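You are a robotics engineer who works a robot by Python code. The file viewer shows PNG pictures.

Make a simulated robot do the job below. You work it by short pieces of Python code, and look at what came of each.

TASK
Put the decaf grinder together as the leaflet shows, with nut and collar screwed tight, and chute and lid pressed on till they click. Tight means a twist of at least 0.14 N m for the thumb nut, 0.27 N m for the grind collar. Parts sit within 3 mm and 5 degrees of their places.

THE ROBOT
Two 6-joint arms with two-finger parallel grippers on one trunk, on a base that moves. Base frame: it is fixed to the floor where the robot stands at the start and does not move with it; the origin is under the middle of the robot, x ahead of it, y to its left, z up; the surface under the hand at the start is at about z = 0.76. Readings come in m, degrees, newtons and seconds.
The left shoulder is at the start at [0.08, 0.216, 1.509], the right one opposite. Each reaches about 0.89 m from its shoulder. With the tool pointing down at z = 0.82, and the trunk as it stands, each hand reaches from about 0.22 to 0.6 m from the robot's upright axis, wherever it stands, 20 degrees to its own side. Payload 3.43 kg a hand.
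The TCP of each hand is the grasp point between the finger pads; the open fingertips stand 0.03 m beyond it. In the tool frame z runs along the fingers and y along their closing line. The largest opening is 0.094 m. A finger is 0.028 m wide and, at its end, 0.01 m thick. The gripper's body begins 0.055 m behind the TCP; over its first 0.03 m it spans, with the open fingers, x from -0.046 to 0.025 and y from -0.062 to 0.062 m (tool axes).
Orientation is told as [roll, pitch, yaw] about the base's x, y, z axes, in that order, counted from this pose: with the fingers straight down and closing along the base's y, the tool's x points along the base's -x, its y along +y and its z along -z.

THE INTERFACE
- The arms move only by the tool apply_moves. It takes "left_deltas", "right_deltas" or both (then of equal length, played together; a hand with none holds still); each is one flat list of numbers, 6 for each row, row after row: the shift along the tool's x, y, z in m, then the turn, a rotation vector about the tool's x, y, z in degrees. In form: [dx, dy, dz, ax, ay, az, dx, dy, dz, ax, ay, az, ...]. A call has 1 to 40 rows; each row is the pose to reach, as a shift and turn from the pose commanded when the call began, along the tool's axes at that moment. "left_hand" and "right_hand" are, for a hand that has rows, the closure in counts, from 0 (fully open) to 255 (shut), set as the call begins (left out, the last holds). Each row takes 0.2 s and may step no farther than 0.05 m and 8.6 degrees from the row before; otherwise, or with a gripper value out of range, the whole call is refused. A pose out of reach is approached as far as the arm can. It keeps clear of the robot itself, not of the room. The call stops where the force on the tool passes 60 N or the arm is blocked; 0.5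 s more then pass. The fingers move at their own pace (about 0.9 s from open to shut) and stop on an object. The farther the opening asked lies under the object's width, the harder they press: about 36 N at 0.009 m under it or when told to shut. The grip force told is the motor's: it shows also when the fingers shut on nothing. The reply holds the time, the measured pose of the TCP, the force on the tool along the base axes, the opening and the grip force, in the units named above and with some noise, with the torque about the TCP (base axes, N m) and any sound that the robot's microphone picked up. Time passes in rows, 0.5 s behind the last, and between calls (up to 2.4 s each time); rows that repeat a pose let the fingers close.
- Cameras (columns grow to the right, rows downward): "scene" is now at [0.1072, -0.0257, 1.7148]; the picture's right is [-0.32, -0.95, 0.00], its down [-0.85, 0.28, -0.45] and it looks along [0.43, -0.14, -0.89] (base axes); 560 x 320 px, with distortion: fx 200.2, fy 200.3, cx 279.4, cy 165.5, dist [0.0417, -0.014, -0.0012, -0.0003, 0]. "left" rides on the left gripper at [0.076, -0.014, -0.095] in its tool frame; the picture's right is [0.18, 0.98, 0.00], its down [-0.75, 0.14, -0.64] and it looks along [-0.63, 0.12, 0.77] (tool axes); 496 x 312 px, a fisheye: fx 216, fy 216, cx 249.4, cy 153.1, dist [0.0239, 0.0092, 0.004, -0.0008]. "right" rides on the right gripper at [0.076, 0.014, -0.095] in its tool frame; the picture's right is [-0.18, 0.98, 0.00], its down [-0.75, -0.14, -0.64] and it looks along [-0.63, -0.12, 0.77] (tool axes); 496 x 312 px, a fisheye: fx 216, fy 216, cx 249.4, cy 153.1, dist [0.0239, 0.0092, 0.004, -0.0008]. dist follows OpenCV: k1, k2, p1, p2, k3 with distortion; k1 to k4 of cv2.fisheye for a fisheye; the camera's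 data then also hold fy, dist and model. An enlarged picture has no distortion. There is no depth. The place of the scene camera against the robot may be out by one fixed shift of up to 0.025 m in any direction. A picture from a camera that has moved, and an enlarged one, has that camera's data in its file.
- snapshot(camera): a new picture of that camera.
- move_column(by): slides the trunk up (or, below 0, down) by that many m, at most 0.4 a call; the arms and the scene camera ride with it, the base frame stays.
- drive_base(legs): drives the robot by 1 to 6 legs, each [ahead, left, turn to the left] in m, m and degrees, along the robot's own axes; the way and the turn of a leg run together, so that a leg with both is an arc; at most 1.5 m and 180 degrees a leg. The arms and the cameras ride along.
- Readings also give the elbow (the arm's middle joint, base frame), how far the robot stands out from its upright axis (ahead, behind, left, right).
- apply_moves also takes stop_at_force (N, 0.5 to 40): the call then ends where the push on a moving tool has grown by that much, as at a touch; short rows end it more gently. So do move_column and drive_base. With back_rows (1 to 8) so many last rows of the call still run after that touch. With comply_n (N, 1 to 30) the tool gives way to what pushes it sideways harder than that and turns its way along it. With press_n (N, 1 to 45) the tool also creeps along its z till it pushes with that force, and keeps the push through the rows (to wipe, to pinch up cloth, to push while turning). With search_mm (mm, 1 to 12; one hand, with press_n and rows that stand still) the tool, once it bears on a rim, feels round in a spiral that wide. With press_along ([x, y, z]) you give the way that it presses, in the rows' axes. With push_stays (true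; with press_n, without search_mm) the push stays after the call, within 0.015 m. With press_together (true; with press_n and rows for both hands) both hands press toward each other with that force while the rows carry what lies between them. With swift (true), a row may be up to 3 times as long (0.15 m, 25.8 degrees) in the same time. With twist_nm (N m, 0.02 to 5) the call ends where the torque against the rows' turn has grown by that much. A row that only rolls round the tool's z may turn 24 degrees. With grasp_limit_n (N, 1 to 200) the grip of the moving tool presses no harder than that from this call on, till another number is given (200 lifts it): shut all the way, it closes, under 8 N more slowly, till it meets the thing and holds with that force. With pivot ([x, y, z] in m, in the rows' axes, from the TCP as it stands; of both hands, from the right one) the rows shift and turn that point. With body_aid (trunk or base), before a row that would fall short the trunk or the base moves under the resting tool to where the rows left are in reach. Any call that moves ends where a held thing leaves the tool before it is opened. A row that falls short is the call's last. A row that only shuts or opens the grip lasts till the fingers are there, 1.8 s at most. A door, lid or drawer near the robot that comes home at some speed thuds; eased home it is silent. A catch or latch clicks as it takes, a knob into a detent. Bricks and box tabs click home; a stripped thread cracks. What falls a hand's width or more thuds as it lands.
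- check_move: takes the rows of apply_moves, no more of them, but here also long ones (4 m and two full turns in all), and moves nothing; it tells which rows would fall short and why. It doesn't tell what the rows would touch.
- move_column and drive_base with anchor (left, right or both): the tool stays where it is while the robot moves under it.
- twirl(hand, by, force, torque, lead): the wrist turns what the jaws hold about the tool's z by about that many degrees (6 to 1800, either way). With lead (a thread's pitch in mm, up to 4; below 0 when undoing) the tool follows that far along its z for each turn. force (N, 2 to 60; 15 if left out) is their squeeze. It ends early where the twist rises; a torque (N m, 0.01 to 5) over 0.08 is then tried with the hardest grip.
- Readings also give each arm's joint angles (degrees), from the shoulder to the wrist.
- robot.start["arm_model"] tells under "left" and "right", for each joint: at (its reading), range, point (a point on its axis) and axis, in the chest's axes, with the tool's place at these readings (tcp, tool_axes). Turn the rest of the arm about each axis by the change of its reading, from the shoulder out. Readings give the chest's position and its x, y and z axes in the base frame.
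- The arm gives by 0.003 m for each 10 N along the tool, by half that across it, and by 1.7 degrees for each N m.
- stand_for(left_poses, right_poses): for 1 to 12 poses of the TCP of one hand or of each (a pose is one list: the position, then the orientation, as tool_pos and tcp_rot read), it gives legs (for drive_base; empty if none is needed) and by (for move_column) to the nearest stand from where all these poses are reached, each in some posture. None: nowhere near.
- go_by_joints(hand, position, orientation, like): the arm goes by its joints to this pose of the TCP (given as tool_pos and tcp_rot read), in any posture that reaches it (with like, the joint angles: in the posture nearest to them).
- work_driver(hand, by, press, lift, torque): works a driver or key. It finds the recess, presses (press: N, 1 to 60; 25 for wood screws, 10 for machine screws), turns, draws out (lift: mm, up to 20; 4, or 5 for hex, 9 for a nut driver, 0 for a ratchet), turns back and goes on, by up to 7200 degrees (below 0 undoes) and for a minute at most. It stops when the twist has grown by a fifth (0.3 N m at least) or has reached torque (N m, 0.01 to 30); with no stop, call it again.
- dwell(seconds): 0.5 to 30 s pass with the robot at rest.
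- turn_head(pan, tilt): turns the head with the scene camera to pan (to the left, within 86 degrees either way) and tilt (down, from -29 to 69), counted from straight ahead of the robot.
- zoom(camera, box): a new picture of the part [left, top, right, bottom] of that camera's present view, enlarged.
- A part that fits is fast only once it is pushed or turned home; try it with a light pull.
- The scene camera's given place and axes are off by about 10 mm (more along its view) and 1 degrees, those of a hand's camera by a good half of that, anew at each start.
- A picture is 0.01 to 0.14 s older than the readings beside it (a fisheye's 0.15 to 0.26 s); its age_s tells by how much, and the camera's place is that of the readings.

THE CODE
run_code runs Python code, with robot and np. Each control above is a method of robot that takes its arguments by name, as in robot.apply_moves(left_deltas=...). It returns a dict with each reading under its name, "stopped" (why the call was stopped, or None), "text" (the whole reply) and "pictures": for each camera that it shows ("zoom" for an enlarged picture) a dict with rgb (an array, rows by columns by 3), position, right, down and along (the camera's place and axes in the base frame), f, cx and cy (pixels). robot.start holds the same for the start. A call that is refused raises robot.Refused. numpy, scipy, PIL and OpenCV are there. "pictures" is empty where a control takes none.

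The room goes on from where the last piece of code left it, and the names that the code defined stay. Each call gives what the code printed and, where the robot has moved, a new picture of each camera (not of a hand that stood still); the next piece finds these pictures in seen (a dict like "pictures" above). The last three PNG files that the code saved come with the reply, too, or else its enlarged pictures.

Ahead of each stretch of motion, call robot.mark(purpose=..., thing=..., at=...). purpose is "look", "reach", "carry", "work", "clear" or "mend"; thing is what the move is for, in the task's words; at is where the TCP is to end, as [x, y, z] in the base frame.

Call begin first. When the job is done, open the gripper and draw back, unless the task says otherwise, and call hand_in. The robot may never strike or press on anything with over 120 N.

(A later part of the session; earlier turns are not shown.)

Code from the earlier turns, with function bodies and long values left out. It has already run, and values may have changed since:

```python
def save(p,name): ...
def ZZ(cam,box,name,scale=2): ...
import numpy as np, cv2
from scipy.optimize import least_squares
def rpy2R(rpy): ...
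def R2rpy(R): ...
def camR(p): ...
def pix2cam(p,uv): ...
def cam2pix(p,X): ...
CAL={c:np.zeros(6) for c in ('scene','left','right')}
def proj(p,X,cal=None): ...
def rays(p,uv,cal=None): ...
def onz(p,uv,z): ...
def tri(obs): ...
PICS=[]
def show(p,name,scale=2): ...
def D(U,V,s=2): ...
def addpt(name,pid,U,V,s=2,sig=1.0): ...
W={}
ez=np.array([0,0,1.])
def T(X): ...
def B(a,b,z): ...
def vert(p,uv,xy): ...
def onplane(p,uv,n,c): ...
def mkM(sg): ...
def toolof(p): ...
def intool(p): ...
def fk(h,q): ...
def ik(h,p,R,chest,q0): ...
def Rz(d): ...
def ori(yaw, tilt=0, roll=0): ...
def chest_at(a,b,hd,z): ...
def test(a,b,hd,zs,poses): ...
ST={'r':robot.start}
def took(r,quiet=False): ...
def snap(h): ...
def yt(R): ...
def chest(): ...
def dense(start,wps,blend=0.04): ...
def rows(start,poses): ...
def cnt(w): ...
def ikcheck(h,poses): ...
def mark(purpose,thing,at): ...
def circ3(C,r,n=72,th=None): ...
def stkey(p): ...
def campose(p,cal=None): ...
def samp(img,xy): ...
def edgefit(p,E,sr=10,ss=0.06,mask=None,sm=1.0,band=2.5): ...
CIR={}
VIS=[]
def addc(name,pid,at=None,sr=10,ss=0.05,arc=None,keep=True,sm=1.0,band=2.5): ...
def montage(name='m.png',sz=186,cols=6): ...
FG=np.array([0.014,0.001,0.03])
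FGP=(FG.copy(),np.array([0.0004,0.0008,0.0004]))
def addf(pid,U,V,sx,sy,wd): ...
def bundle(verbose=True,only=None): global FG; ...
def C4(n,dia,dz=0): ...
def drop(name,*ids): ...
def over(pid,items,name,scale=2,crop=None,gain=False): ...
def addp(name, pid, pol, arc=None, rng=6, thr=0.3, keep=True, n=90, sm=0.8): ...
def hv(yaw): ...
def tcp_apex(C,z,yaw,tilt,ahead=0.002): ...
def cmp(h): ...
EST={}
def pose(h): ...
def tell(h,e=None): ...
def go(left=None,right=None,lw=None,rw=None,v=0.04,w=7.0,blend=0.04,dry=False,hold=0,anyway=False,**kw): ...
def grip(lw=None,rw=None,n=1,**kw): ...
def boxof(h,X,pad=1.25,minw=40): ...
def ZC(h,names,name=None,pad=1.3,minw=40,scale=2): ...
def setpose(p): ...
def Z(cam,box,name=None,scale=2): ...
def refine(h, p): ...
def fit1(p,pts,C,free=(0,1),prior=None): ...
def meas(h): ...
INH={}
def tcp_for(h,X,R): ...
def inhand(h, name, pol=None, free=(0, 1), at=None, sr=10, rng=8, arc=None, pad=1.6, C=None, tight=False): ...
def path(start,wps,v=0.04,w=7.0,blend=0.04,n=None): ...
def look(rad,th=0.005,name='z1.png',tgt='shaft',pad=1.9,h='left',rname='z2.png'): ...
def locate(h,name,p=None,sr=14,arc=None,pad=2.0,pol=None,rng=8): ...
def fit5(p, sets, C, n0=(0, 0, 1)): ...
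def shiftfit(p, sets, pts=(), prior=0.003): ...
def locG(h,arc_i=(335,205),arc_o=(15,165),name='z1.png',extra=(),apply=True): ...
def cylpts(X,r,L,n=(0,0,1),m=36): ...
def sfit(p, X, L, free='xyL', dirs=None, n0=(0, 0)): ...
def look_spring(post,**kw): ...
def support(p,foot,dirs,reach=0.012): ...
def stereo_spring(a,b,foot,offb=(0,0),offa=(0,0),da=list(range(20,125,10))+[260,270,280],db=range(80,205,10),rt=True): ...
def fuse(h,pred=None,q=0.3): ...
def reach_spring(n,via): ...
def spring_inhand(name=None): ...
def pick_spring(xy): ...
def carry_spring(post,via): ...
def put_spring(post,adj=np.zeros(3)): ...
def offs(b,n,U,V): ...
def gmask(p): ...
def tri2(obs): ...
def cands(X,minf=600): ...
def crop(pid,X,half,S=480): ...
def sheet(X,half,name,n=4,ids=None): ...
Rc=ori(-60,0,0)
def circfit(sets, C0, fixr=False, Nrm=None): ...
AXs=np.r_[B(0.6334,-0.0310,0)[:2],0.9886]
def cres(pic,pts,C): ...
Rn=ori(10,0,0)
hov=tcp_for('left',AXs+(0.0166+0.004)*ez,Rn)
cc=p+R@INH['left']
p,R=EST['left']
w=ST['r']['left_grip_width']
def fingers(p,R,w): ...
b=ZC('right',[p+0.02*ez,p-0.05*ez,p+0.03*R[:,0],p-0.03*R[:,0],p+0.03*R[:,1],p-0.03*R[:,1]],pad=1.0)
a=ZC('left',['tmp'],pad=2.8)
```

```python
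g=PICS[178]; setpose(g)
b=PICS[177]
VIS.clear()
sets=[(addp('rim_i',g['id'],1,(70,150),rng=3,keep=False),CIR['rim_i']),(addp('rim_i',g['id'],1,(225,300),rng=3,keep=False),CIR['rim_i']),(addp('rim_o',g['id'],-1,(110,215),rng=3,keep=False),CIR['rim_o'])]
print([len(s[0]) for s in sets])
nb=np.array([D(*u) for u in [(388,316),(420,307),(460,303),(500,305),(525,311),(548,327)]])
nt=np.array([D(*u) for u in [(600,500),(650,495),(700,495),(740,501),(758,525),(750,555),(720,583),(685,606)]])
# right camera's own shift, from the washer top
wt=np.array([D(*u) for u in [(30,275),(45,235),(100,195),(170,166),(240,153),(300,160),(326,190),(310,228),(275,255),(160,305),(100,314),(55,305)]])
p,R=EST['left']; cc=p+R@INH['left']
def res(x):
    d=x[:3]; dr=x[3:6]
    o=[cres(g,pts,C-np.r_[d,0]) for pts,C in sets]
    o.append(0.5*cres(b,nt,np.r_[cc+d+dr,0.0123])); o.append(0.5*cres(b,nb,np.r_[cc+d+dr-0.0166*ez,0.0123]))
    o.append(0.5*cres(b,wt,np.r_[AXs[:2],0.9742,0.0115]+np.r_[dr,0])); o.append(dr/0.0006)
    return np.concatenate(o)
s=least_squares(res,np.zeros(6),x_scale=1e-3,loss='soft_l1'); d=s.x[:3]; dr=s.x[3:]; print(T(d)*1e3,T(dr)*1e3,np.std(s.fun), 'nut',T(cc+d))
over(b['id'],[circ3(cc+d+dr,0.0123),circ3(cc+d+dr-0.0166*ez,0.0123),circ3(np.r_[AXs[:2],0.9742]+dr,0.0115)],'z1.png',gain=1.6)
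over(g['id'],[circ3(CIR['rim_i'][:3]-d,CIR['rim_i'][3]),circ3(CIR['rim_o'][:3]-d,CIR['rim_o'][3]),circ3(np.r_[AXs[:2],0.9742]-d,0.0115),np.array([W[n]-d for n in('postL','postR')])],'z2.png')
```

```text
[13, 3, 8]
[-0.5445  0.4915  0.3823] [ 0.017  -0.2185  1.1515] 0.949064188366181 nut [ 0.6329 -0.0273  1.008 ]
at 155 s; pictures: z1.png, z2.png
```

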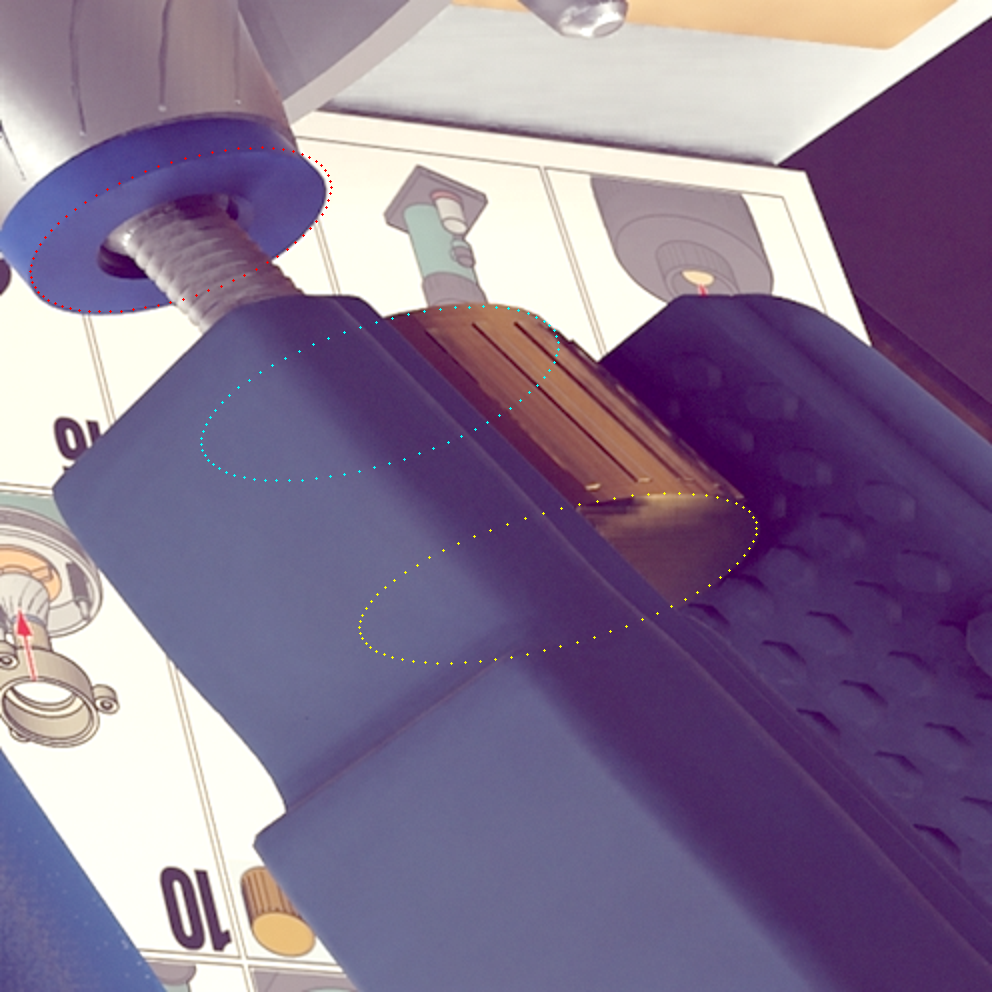

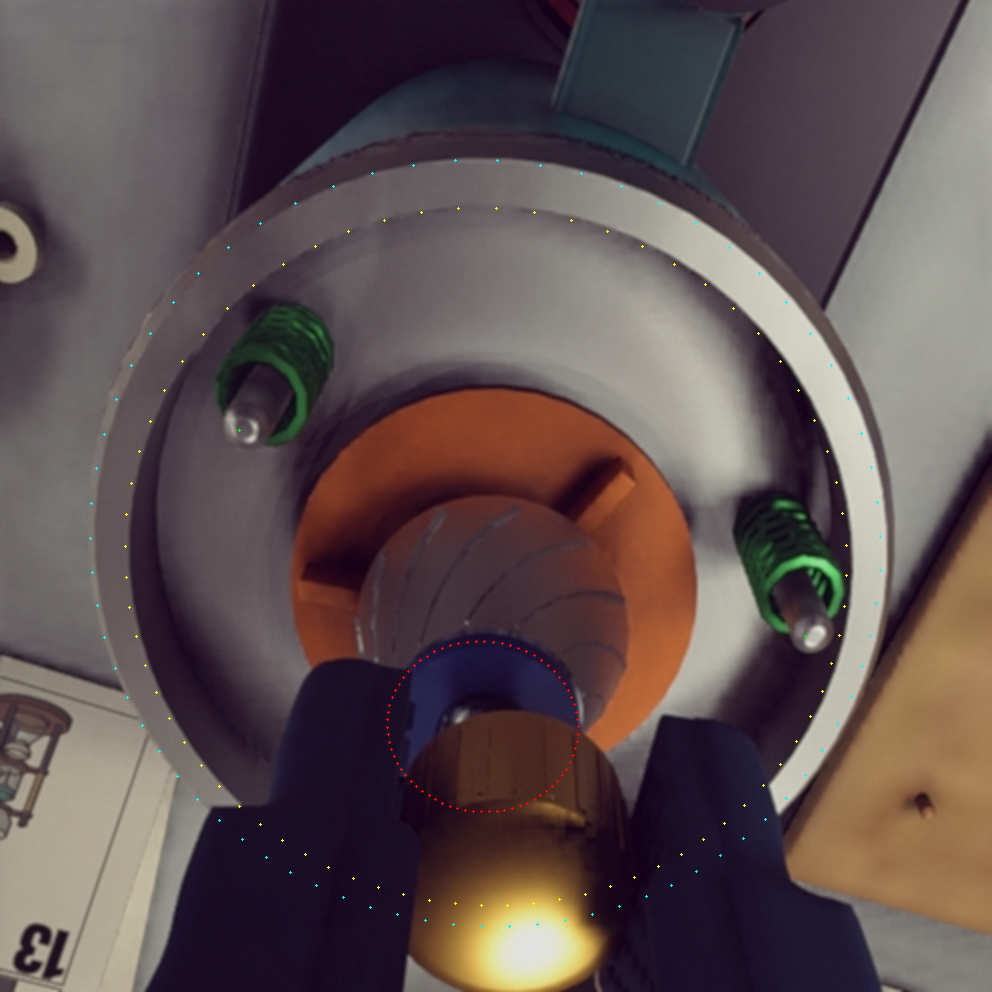

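```python
EST['left']=(p+0.5*d+0.0004*ez,R)
p,R=EST['left']; cc=p+R@INH['left']; dd=AXs-cc; dd[2]=0; print(T(dd))
p1=p+dd-0.001*ez; end=p1-0.016*ez
mark('carry','thumb nut',end)
r=go(left=[(p1,R,0.0),(p1-0.0005*ez,R,0.0),(end,R)],v=0.003,stop_at_force=3)
p,R=EST['left']; cc=p+R@INH['left']; print('nut top',T(cc),'bottom',cc[2]-0.0166)
g=locG('left',arc_i=(60,285),arc_o=(95,235),name='z1.png',apply=False)
b=Z('right',[390,160,450,220],'z2.png')
```

```text
[ 0.0002 -0.0034  0.    ]
t 156.8 stopped stopped in row 6 (left hand): the force on the tool changed by as much as was asked; the commanded pose now lies on the row's line, as far along as the tool got | left joints allow a turn about the tool's z of: [210.0, -130.0] ; stopped in row 6 (left hand): the force on the tool changed by as much as was asked; the commanded pose now lies on the row's line, as far along as the tool got
left T [ 0.6318 -0.0317  1.0186] ytr [ 9.83 -0.07  0.02] dev None F [-0.1 -0.8 -0.5] M [-0.   -0.03 -0.01] w 0.0238 g 16.6 q [ -31   26   86    0 -112   41]
nut top [ 0.6332 -0.0319  1.0036] bottom 0.9870098527780149
pic 182 left [172.  14. 320. 162.] f 603.8
hand is off by [ 0.68  0.79 -1.15] rms 0.76 [29, 10]
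part [ 0.6332 -0.0319  1.0036] axis [ 0.6334 -0.0311  0.9886]
at 157 s; pictures: scene, left, z1.png, z2.png
```

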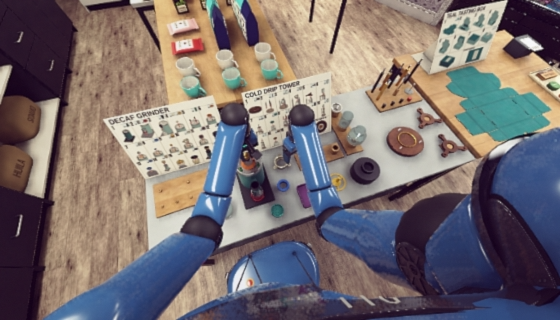

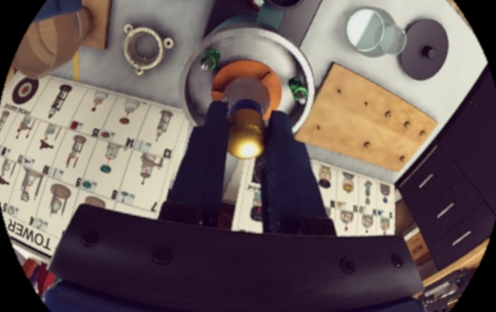

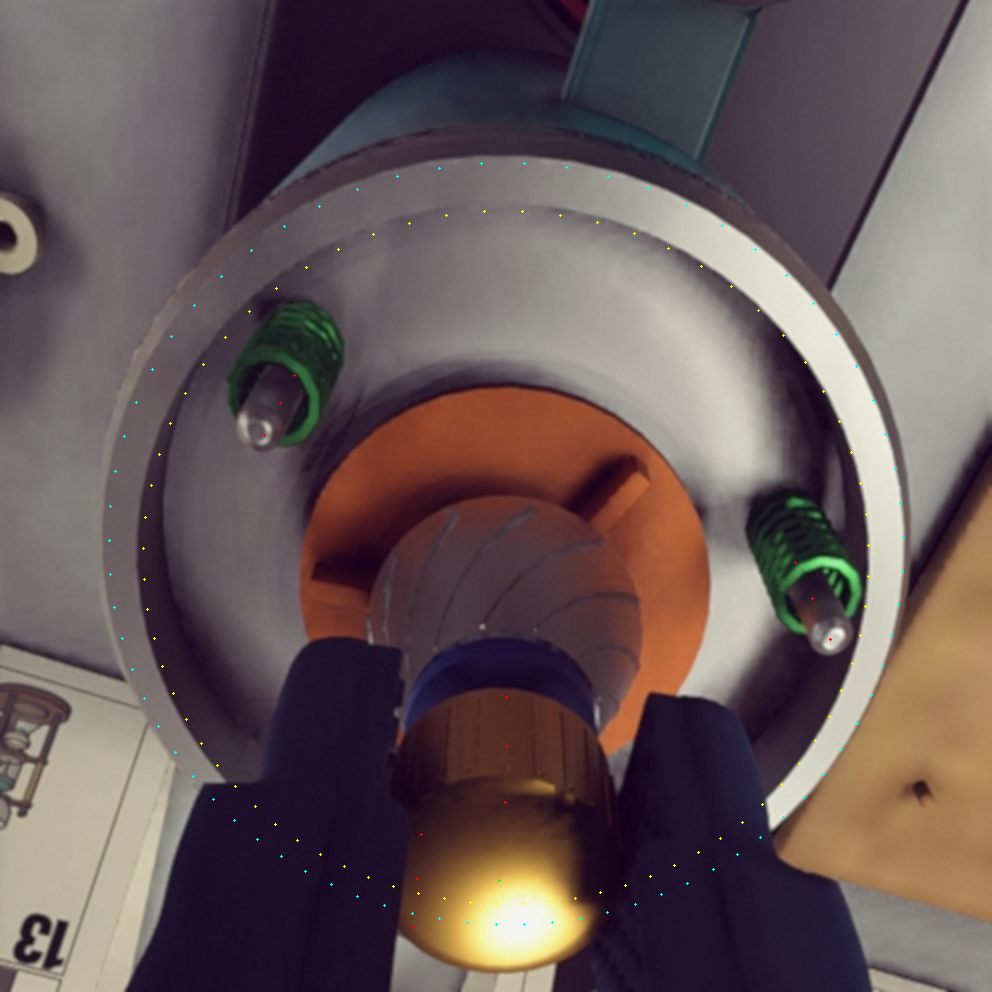

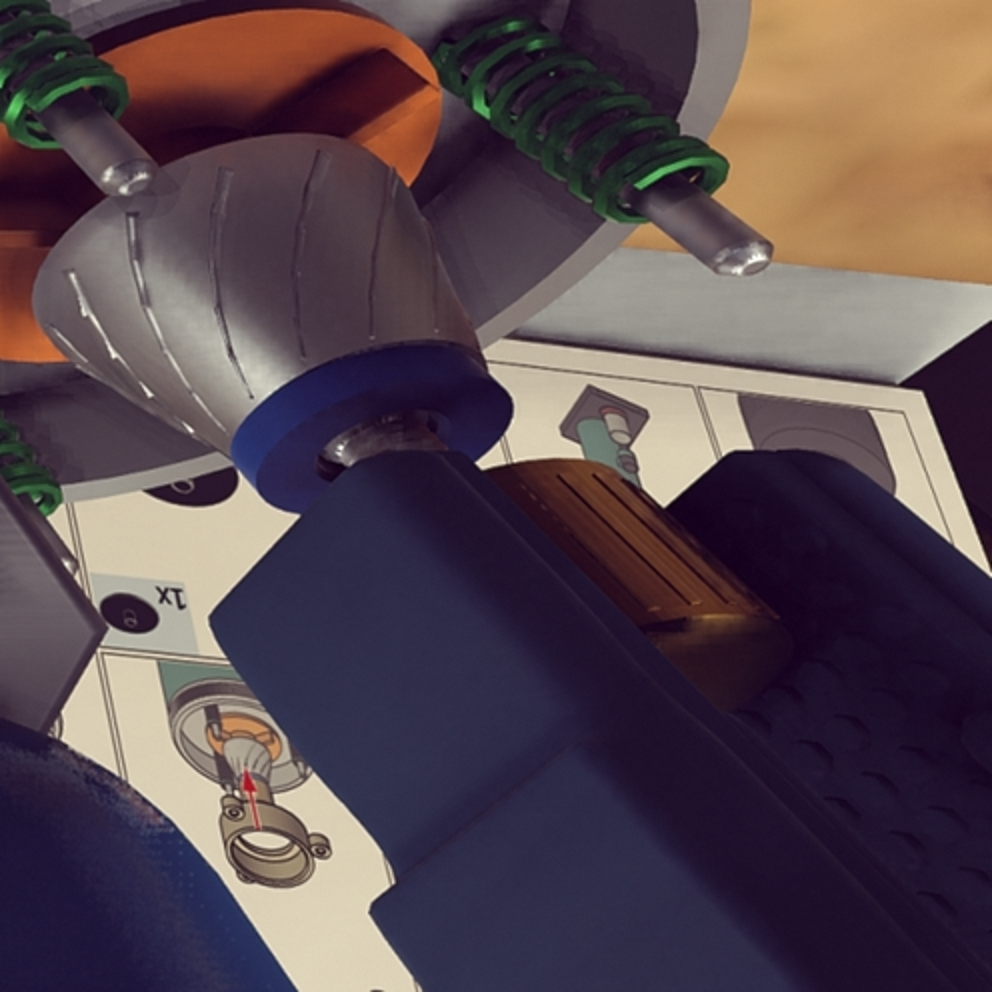

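```python
p,R=EST['left']; cc=p+R@INH['left']
nb=np.array([D(*u) for u in [(484,469),(520,461),(560,459),(595,463),(620,475)]])
nt=np.array([D(*u) for u in [(660,625),(700,616),(750,614),(778,620),(792,645),(780,672),(755,695),(733,709)]])
wt=np.array([D(*u) for u in [(259,475),(275,443),(320,408),(380,385),(440,376),(490,383),(513,410),(503,437),(478,460),(300,513),(272,502)]])
CIR['tmp']=np.r_[AXs[:2],0.985,0.0123]; a=ZC('left',['tmp'],'z2.png',pad=2.6)
def res(x):
    d=x[:3]; dr=x[3:6]; o=[]
    o.append(cres(b,nt,np.r_[cc+d+dr,0.0123])); o.append(cres(b,nb,np.r_[cc+d+dr-0.0166*ez,0.0123]))
    o.append(cres(b,wt,np.r_[AXs[:2],0.9748,0.0115]+np.r_[dr,0])); o.append(dr/0.001); o.append([np.dot(cc+d-AXs,R[:,1])/0.0003])
    return np.concatenate(o)
s=least_squares(res,np.zeros(6),x_scale=1e-3,loss='soft_l1'); d=s.x[:3]; dr=s.x[3:]; print(T(d)*1e3,T(dr)*1e3,np.std(s.fun), 'nut',T(cc+d))
over(b['id'],[circ3(cc+d+dr,0.0123),circ3(cc+d+dr-0.0166*ez,0.0123),circ3(np.r_[AXs[:2],0.9748]+dr,0.0115)],'z1.png',gain=1.6)
```

```text
pic 184 left [196.  72. 297. 173.] f 995.8
[-0.7568  0.6271 -0.0227] [0.3379 0.1618 0.7146] 0.9771942186588504 nut [ 0.6325 -0.0313  1.0036]
at 157 s; pictures: z2.png, z1.png
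```

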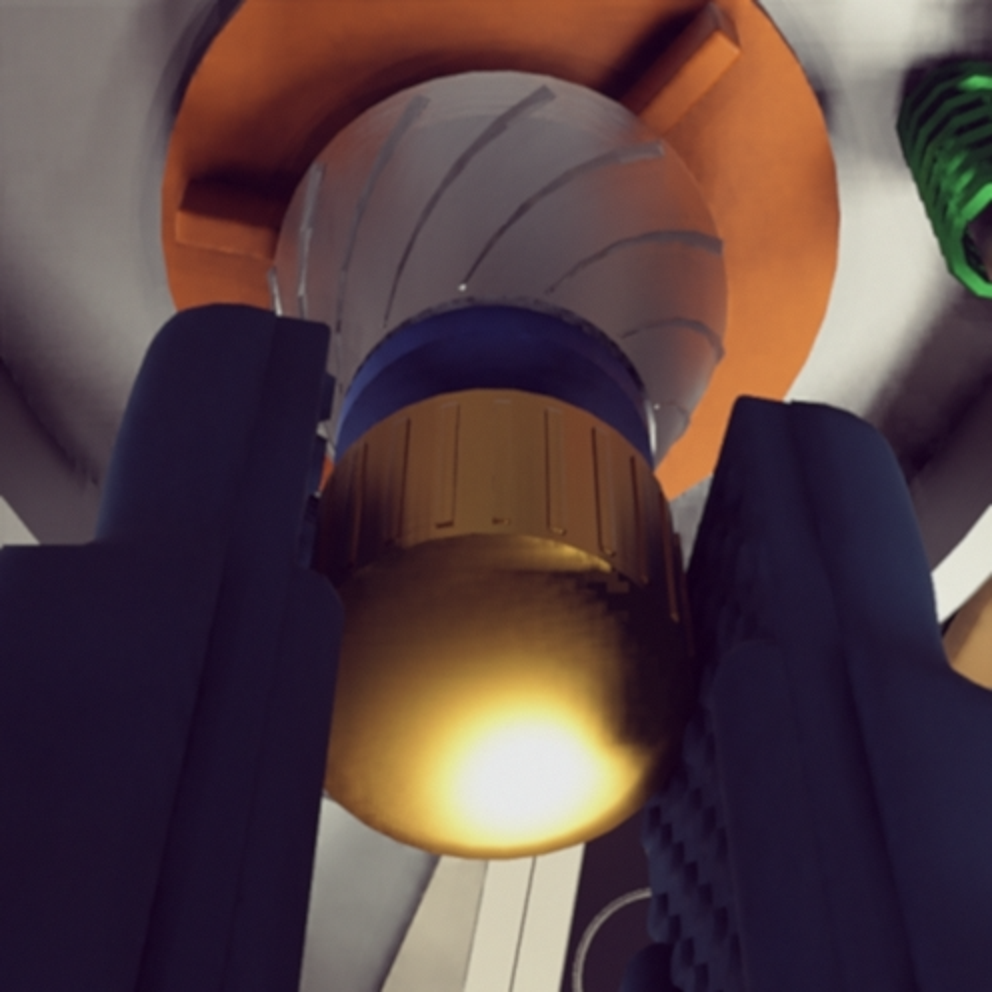

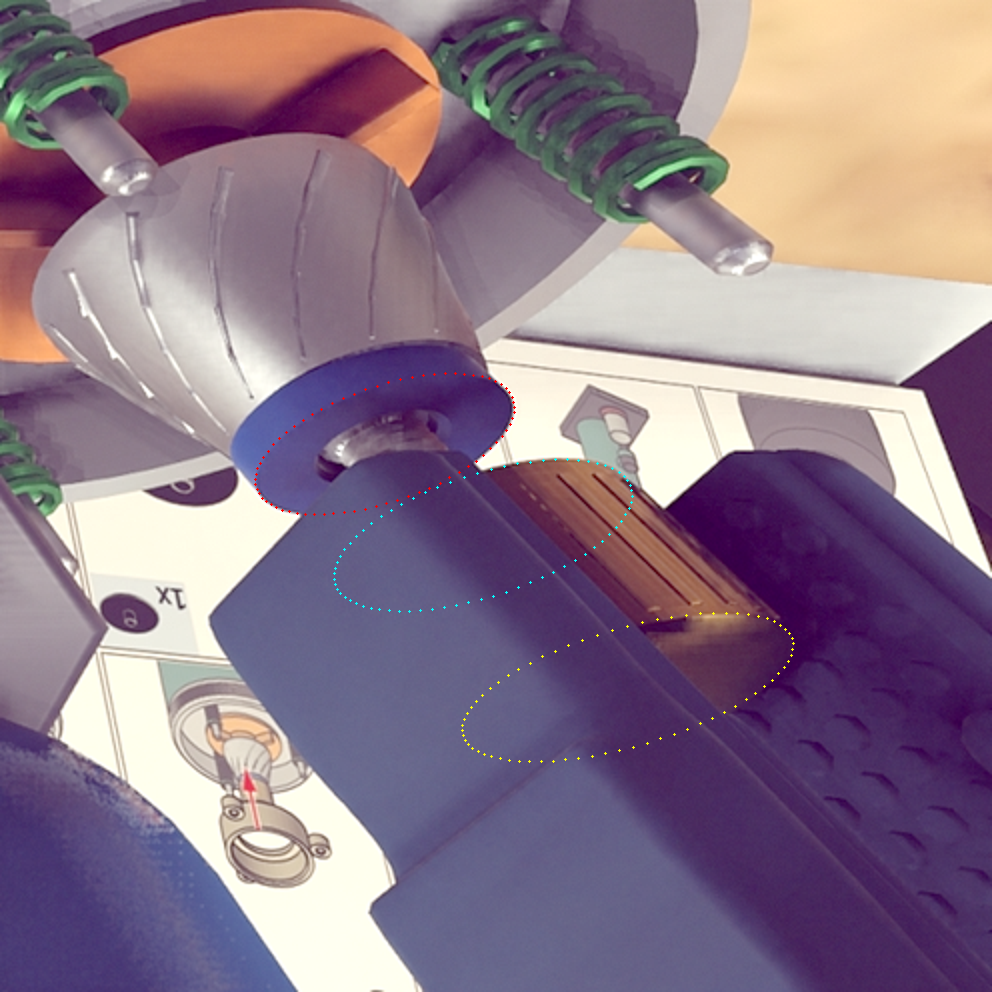

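```python
EST['left']=(p+d,R); p,R=EST['left']; cc=p+R@INH['left']; dd=AXs-cc; dd[2]=0; print(T(dd))
mark('carry','thumb nut',p+dd)
z0=ST['r']['left_tool_pos'][2]
dl=R.T@dd
r=robot.apply_moves(left_deltas=list(np.r_[dl,0,0,0])*6,press_n=4); took(r); print(r['text']); print(fuse('left',(p+dd,R))); tell('left')
b=Z('right',[390,160,450,220],'z2.png')
```

```text
[0.0009 0.0003 0.    ]
t 158.2 stopped None | left joints allow a turn about the tool's z of: [210.0, -130.0]
t: 158.2
left_tool_pos: [0.6102, -0.1767, 1.0114]
left_tcp_rot: [0.0, 0.0, -3.2]
left_contact_force: [0.0, 0.7, 5.4]
left_mean force: [0.11, 0.31, 1.17]
left_ft_torque: [0.03, 0.01, -0.01]
left_grip_width: 0.0238
left_gripper_force: 16.7
left_joint angles: [-30.9, 25.9, 0.0, 84.6, 0.0, -110.5, 40.8]
left_elbow: [0.3854, 0.0417, 1.1376]
right_tool_pos: [0.532, -0.3473, 0.9878]
right_tcp_rot: [0.1, -0.1, 6.6]
right_contact_force: [-0.3, 0.3, -0.8]
right_mean force: [-0.22, -0.03, -0.14]
right_ft_torque: [0.04, 0.0, -0.01]
right_grip_width: 0.0747
right_gripper_force: 0.1
right_joint angles: [1.7, 8.4, 0.0, 105.7, 0.1, -114.2, -21.4]
right_elbow: [0.2359, -0.2697, 1.0949]
left joints allow a turn about the tool's z of: [210.0, -130.0]
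trunk travel left (down, up): [-0.781, 0.059]
robot x, y, heading: [0.1213, -0.0207, -13.1]
stands out: [0.562, 0.4, 0.335, 0.347]
chest position: [0.1225, -0.0182, 1.4498]
chest axes: [[0.9738, -0.2273, 0.0004], [0.2273, 0.9738, -0.0001], [-0.0004, 0.0002, 1.0]]
head pan, tilt: [-18.5, 63.2]
[ 0.2 -1.6 -6.8]
left T [ 0.6322 -0.0325  1.0118] ytr [ 9.92 -0.   -0.  ] dev None F [-0.2  0.7  5.4] M [ 0.03  0.02 -0.01] w 0.0238 g 16.7 q [ -31   26   85    0 -110   41]
at 158 s; pictures: scene, left, z2.png
```

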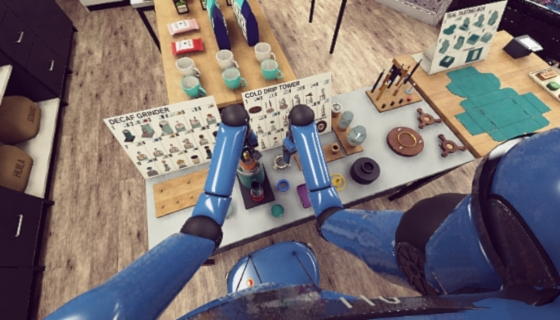

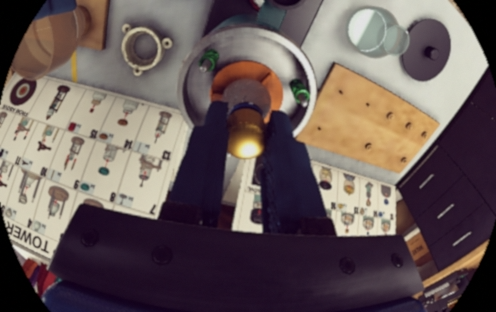

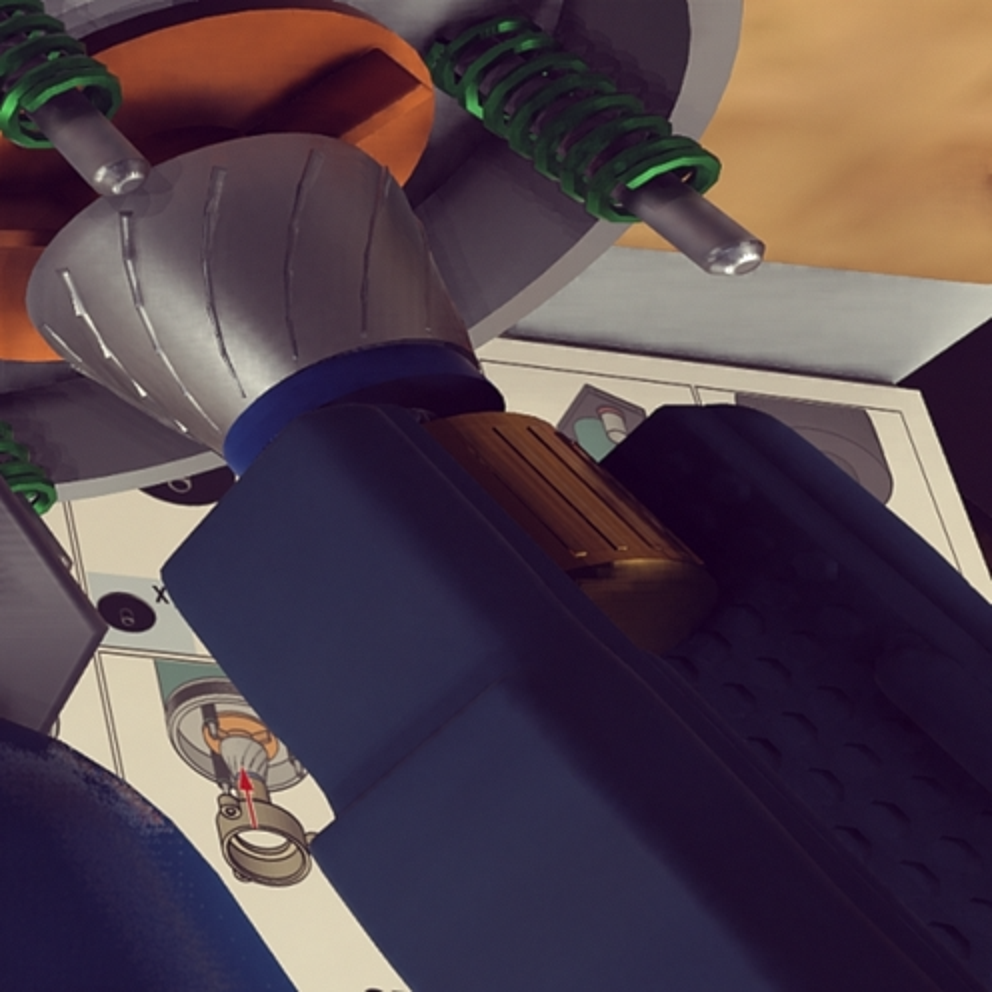

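```python
p,R=EST['left']
mark('work','thumb nut',p)
def roll(h,ang,step,piv,**kw):
    n=int(np.ceil(abs(ang)/step)); rows_=[]
    for i in range(1,n+1): rows_+=[0,0,0,0,0,ang*i/n]
    rows_+=[0,0,0,0,0,ang]*kw.pop('hold',0)
    r=robot.apply_moves(**{h+'_deltas':rows_},pivot=[float(x) for x in piv],**kw); took(r); fuse(h); tell(h)
    print({k:v for k,v in r.items() if k.startswith(h+'_mean') or 'sound' in k or 'heard' in k}); return r
r=roll('left',50,12.5,[-0.0012,0,0],press_n=3,twist_nm=0.12,hold=3)
b=Z('right',[390,160,450,220],'z2.png')
g=locG('left',arc_i=(10,235),arc_o=(45,185),name='z1.png',apply=False)
```

```text
t 159.9 stopped None | left joints allow a turn about the tool's z of: [160.0, -180.0]
left T [ 0.6336 -0.0313  1.0113] ytr [-40.16   0.08   0.08] dev None F [ 0.9 -0.2  2.8] M [ 0.01 -0.01 -0.03] w 0.0238 g 17.0 q [ -31   26   85    0 -110   -9]
{'left_mean force': [0.12, 0.73, 2.21]}
pic 187 left [167.  12. 324. 168.] f 563.5
hand is off by [-0.07  0.85  0.31] rms 0.11 [34, 23]
part [ 0.6344 -0.0326  0.9963] axis [ 0.6334 -0.0311  0.9886]
at 160 s; pictures: scene, left, z2.png, z1.png
```

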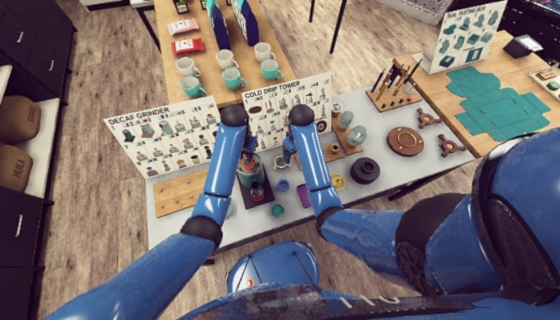

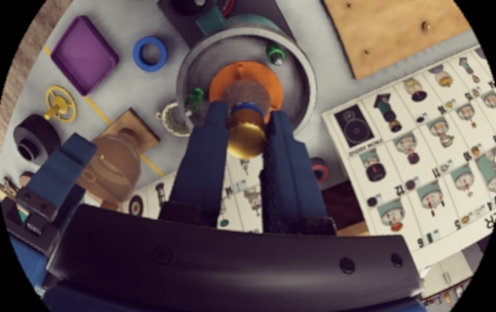

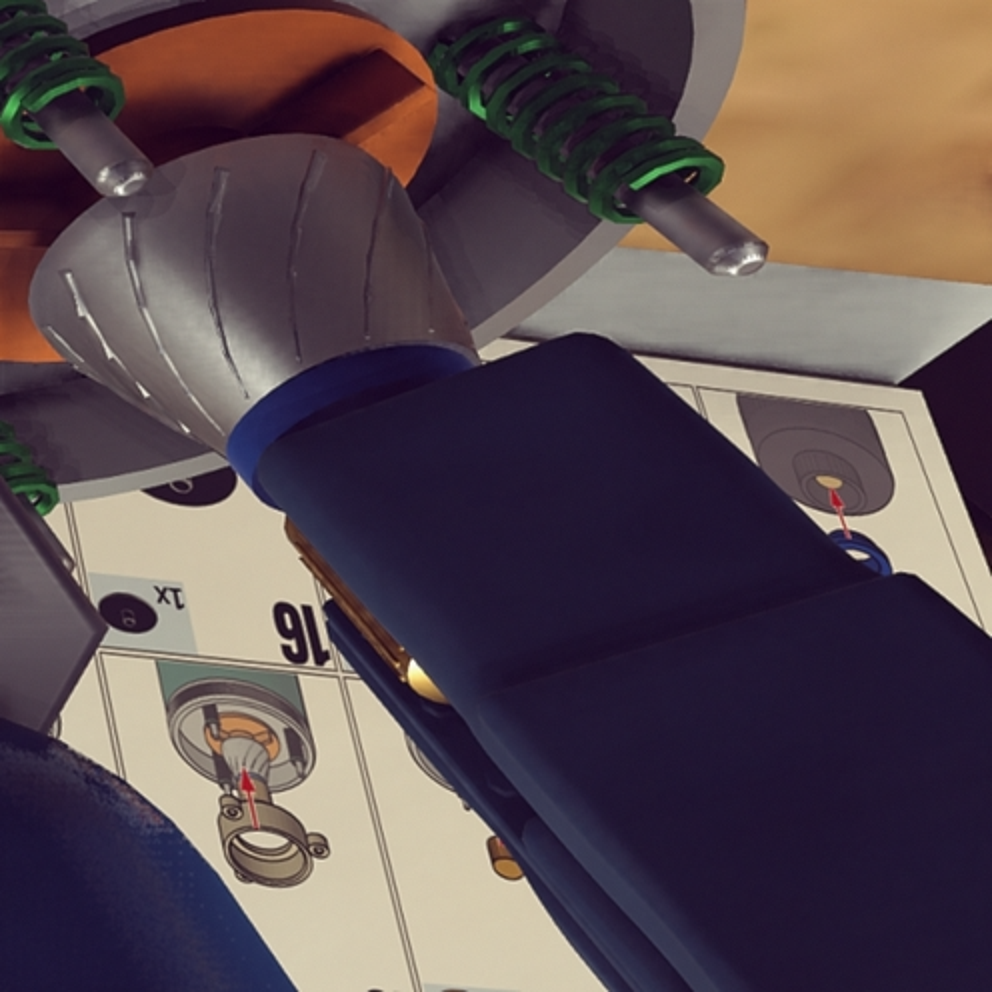

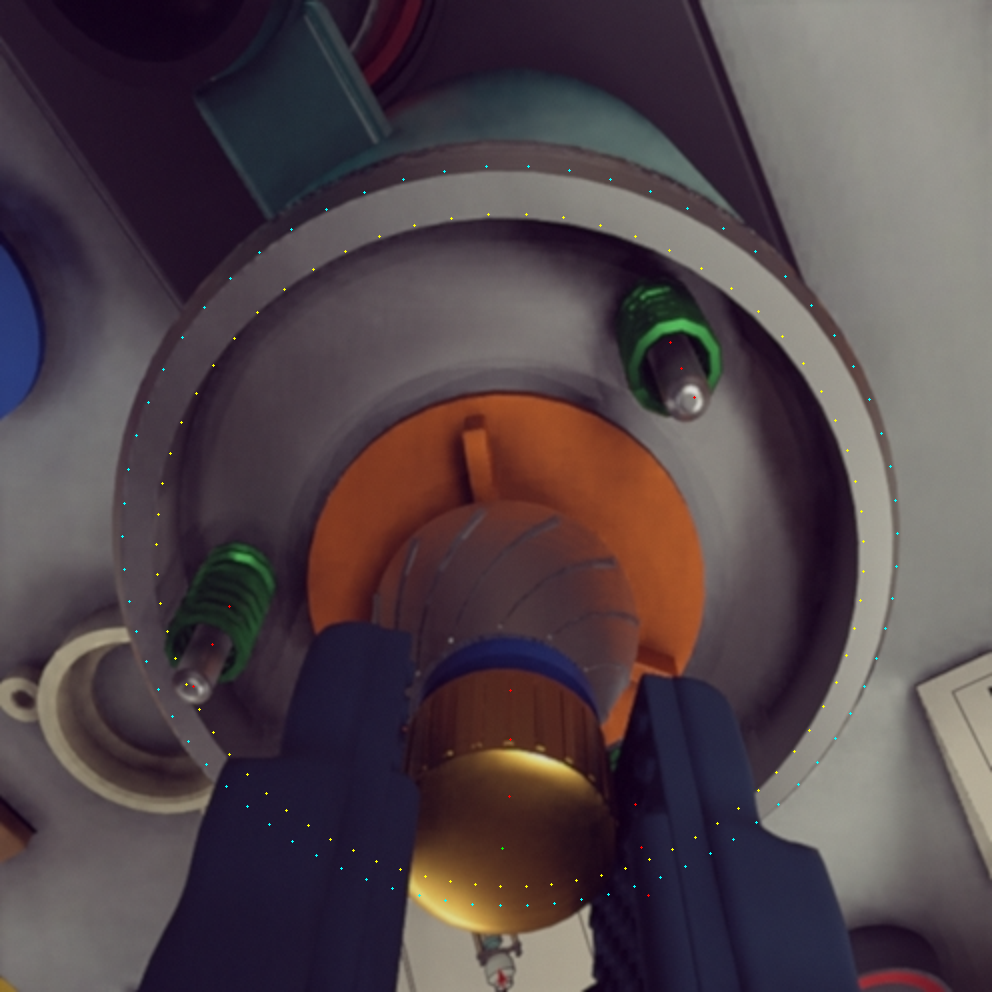

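```python
r=roll('left',140,20,[-0.0012,0,0],press_n=3,twist_nm=0.12,hold=3)
b=Z('right',[390,160,450,220],'z2.png')
g=locG('left',arc_i=(230,95),arc_o=(265,45),name='z1.png',apply=False)
```

```text
t 162.3 stopped None | left joints allow a turn about the tool's z of: [20.0, -320.0]
left T [ 0.6356 -0.0319  1.0116] ytr [179.46  -0.19  -0.02] dev None F [ 3.4 -0.   3.7] M [-0.02 -0.01 -0.01] w 0.0238 g 16.6 q [ -31   26   84    0 -110 -150]
{'left_mean force': [2.85, 0.14, 2.21]}
pic 189 left [171.  19. 323. 171.] f 592.5
hand is off by [-2.63 -0.69 -4.36] rms 0.63 [21, 7]
part [ 0.6343 -0.0315  0.9966] axis [ 0.6334 -0.0311  0.9886]
at 162 s; pictures: scene, left, z2.png, z1.png
```

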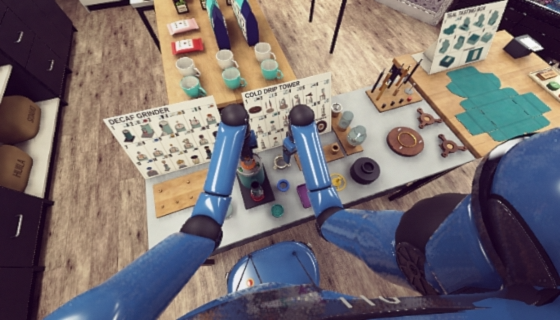

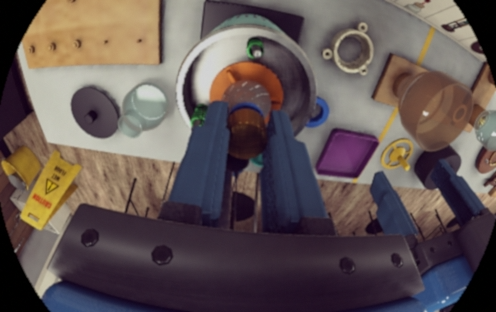

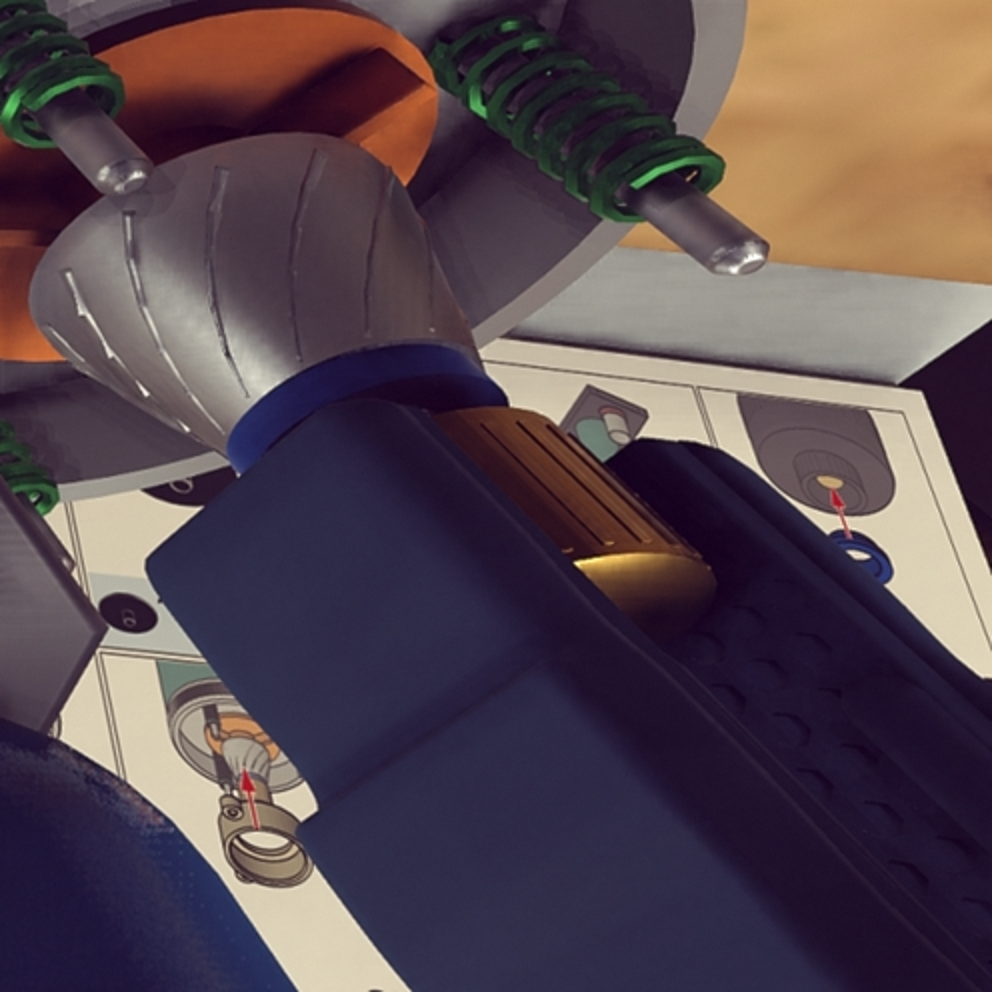

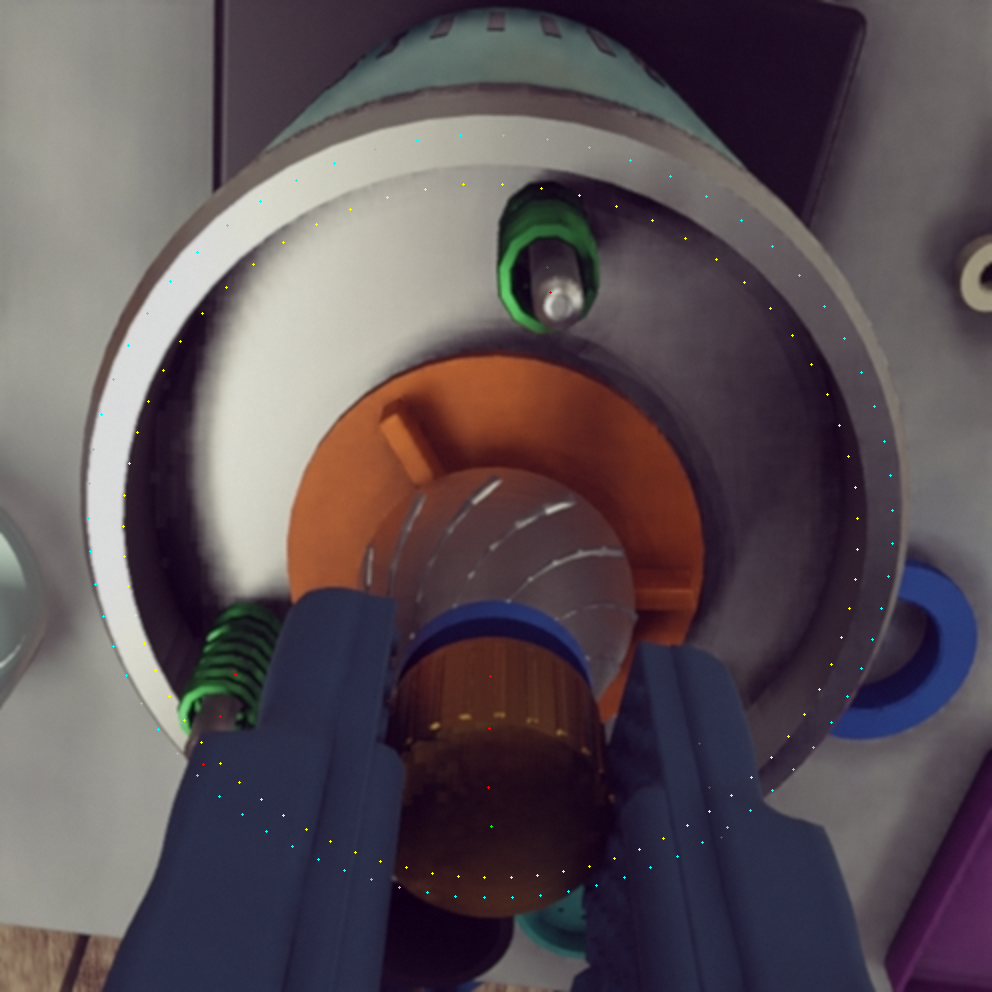

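```python
p,R=EST['left']
mark('work','thumb nut',np.r_[AXs[:2],p[2]-0.004])
rows_=[0,0,0,0,0,0]*2
n=8
for i in range(1,n+1): rows_+=[-0.00085*min(1,i/2),0,-0.0015*min(1,i/2),0,0,0 if i<0 else -180*i/n]
rr_=[]
# rows that also shift may only turn 8.6 deg, so the small shift goes in the opening rows
rr_=[0,0,0,0,0,0]+[-0.00085,0,-0.0015,0,0,0]*2
for i in range(1,n+1): rr_+=[-0.00085,0,-0.0015,0,0,-180*i/n]
r=robot.apply_moves(left_deltas=rr_,left_hand=cnt(0.033)); took(r); fuse('left'); tell('left')
g=locG('left',arc_i=(50,275),arc_o=(85,225),name='z1.png',apply=False)
CIR['tmp']=np.r_[AXs[:2],0.996,0.0123]; a=ZC('left',['tmp'],pad=2.0)
pts=addc('tmp',a['id'],sr=24,ss=0.03,keep=False); p,R=EST['left']
c2,e2=fit1(a,pts,CIR['tmp'],(0,1,2)); print('nut in tool',R.T@(c2[:3]-p),e2)
over(a['id'],[circ3(c2,c2[3]),circ3(c2[:3]-0.0166*ez,c2[3])],'z2.png')
```

```text
t 165.8 stopped None | left joints allow a turn about the tool's z of: [200.0, -140.0]
left T [ 0.6347 -0.0327  1.0111] ytr [-0.   -0.08  0.26] dev None F [-0.5 -0.9  0.8] M [-0.02 -0.01  0.  ] w 0.0328 g 0.0 q [ -31   26   84    0 -110   31]
pic 190 left [171.  10. 327. 166.] f 564.9
hand is off by [0.24 1.52 0.15] rms 0.46 [34, 13]
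part [ 0.6361 -0.033   0.9961] axis [ 0.6334 -0.0311  0.9886]
pic 191 left [205.  92. 294. 181.] f 1158.0
nut in tool [0.0007 0.0001 0.0149] 0.23224894904773996
at 166 s; pictures: scene, left, z1.png, z2.png
```

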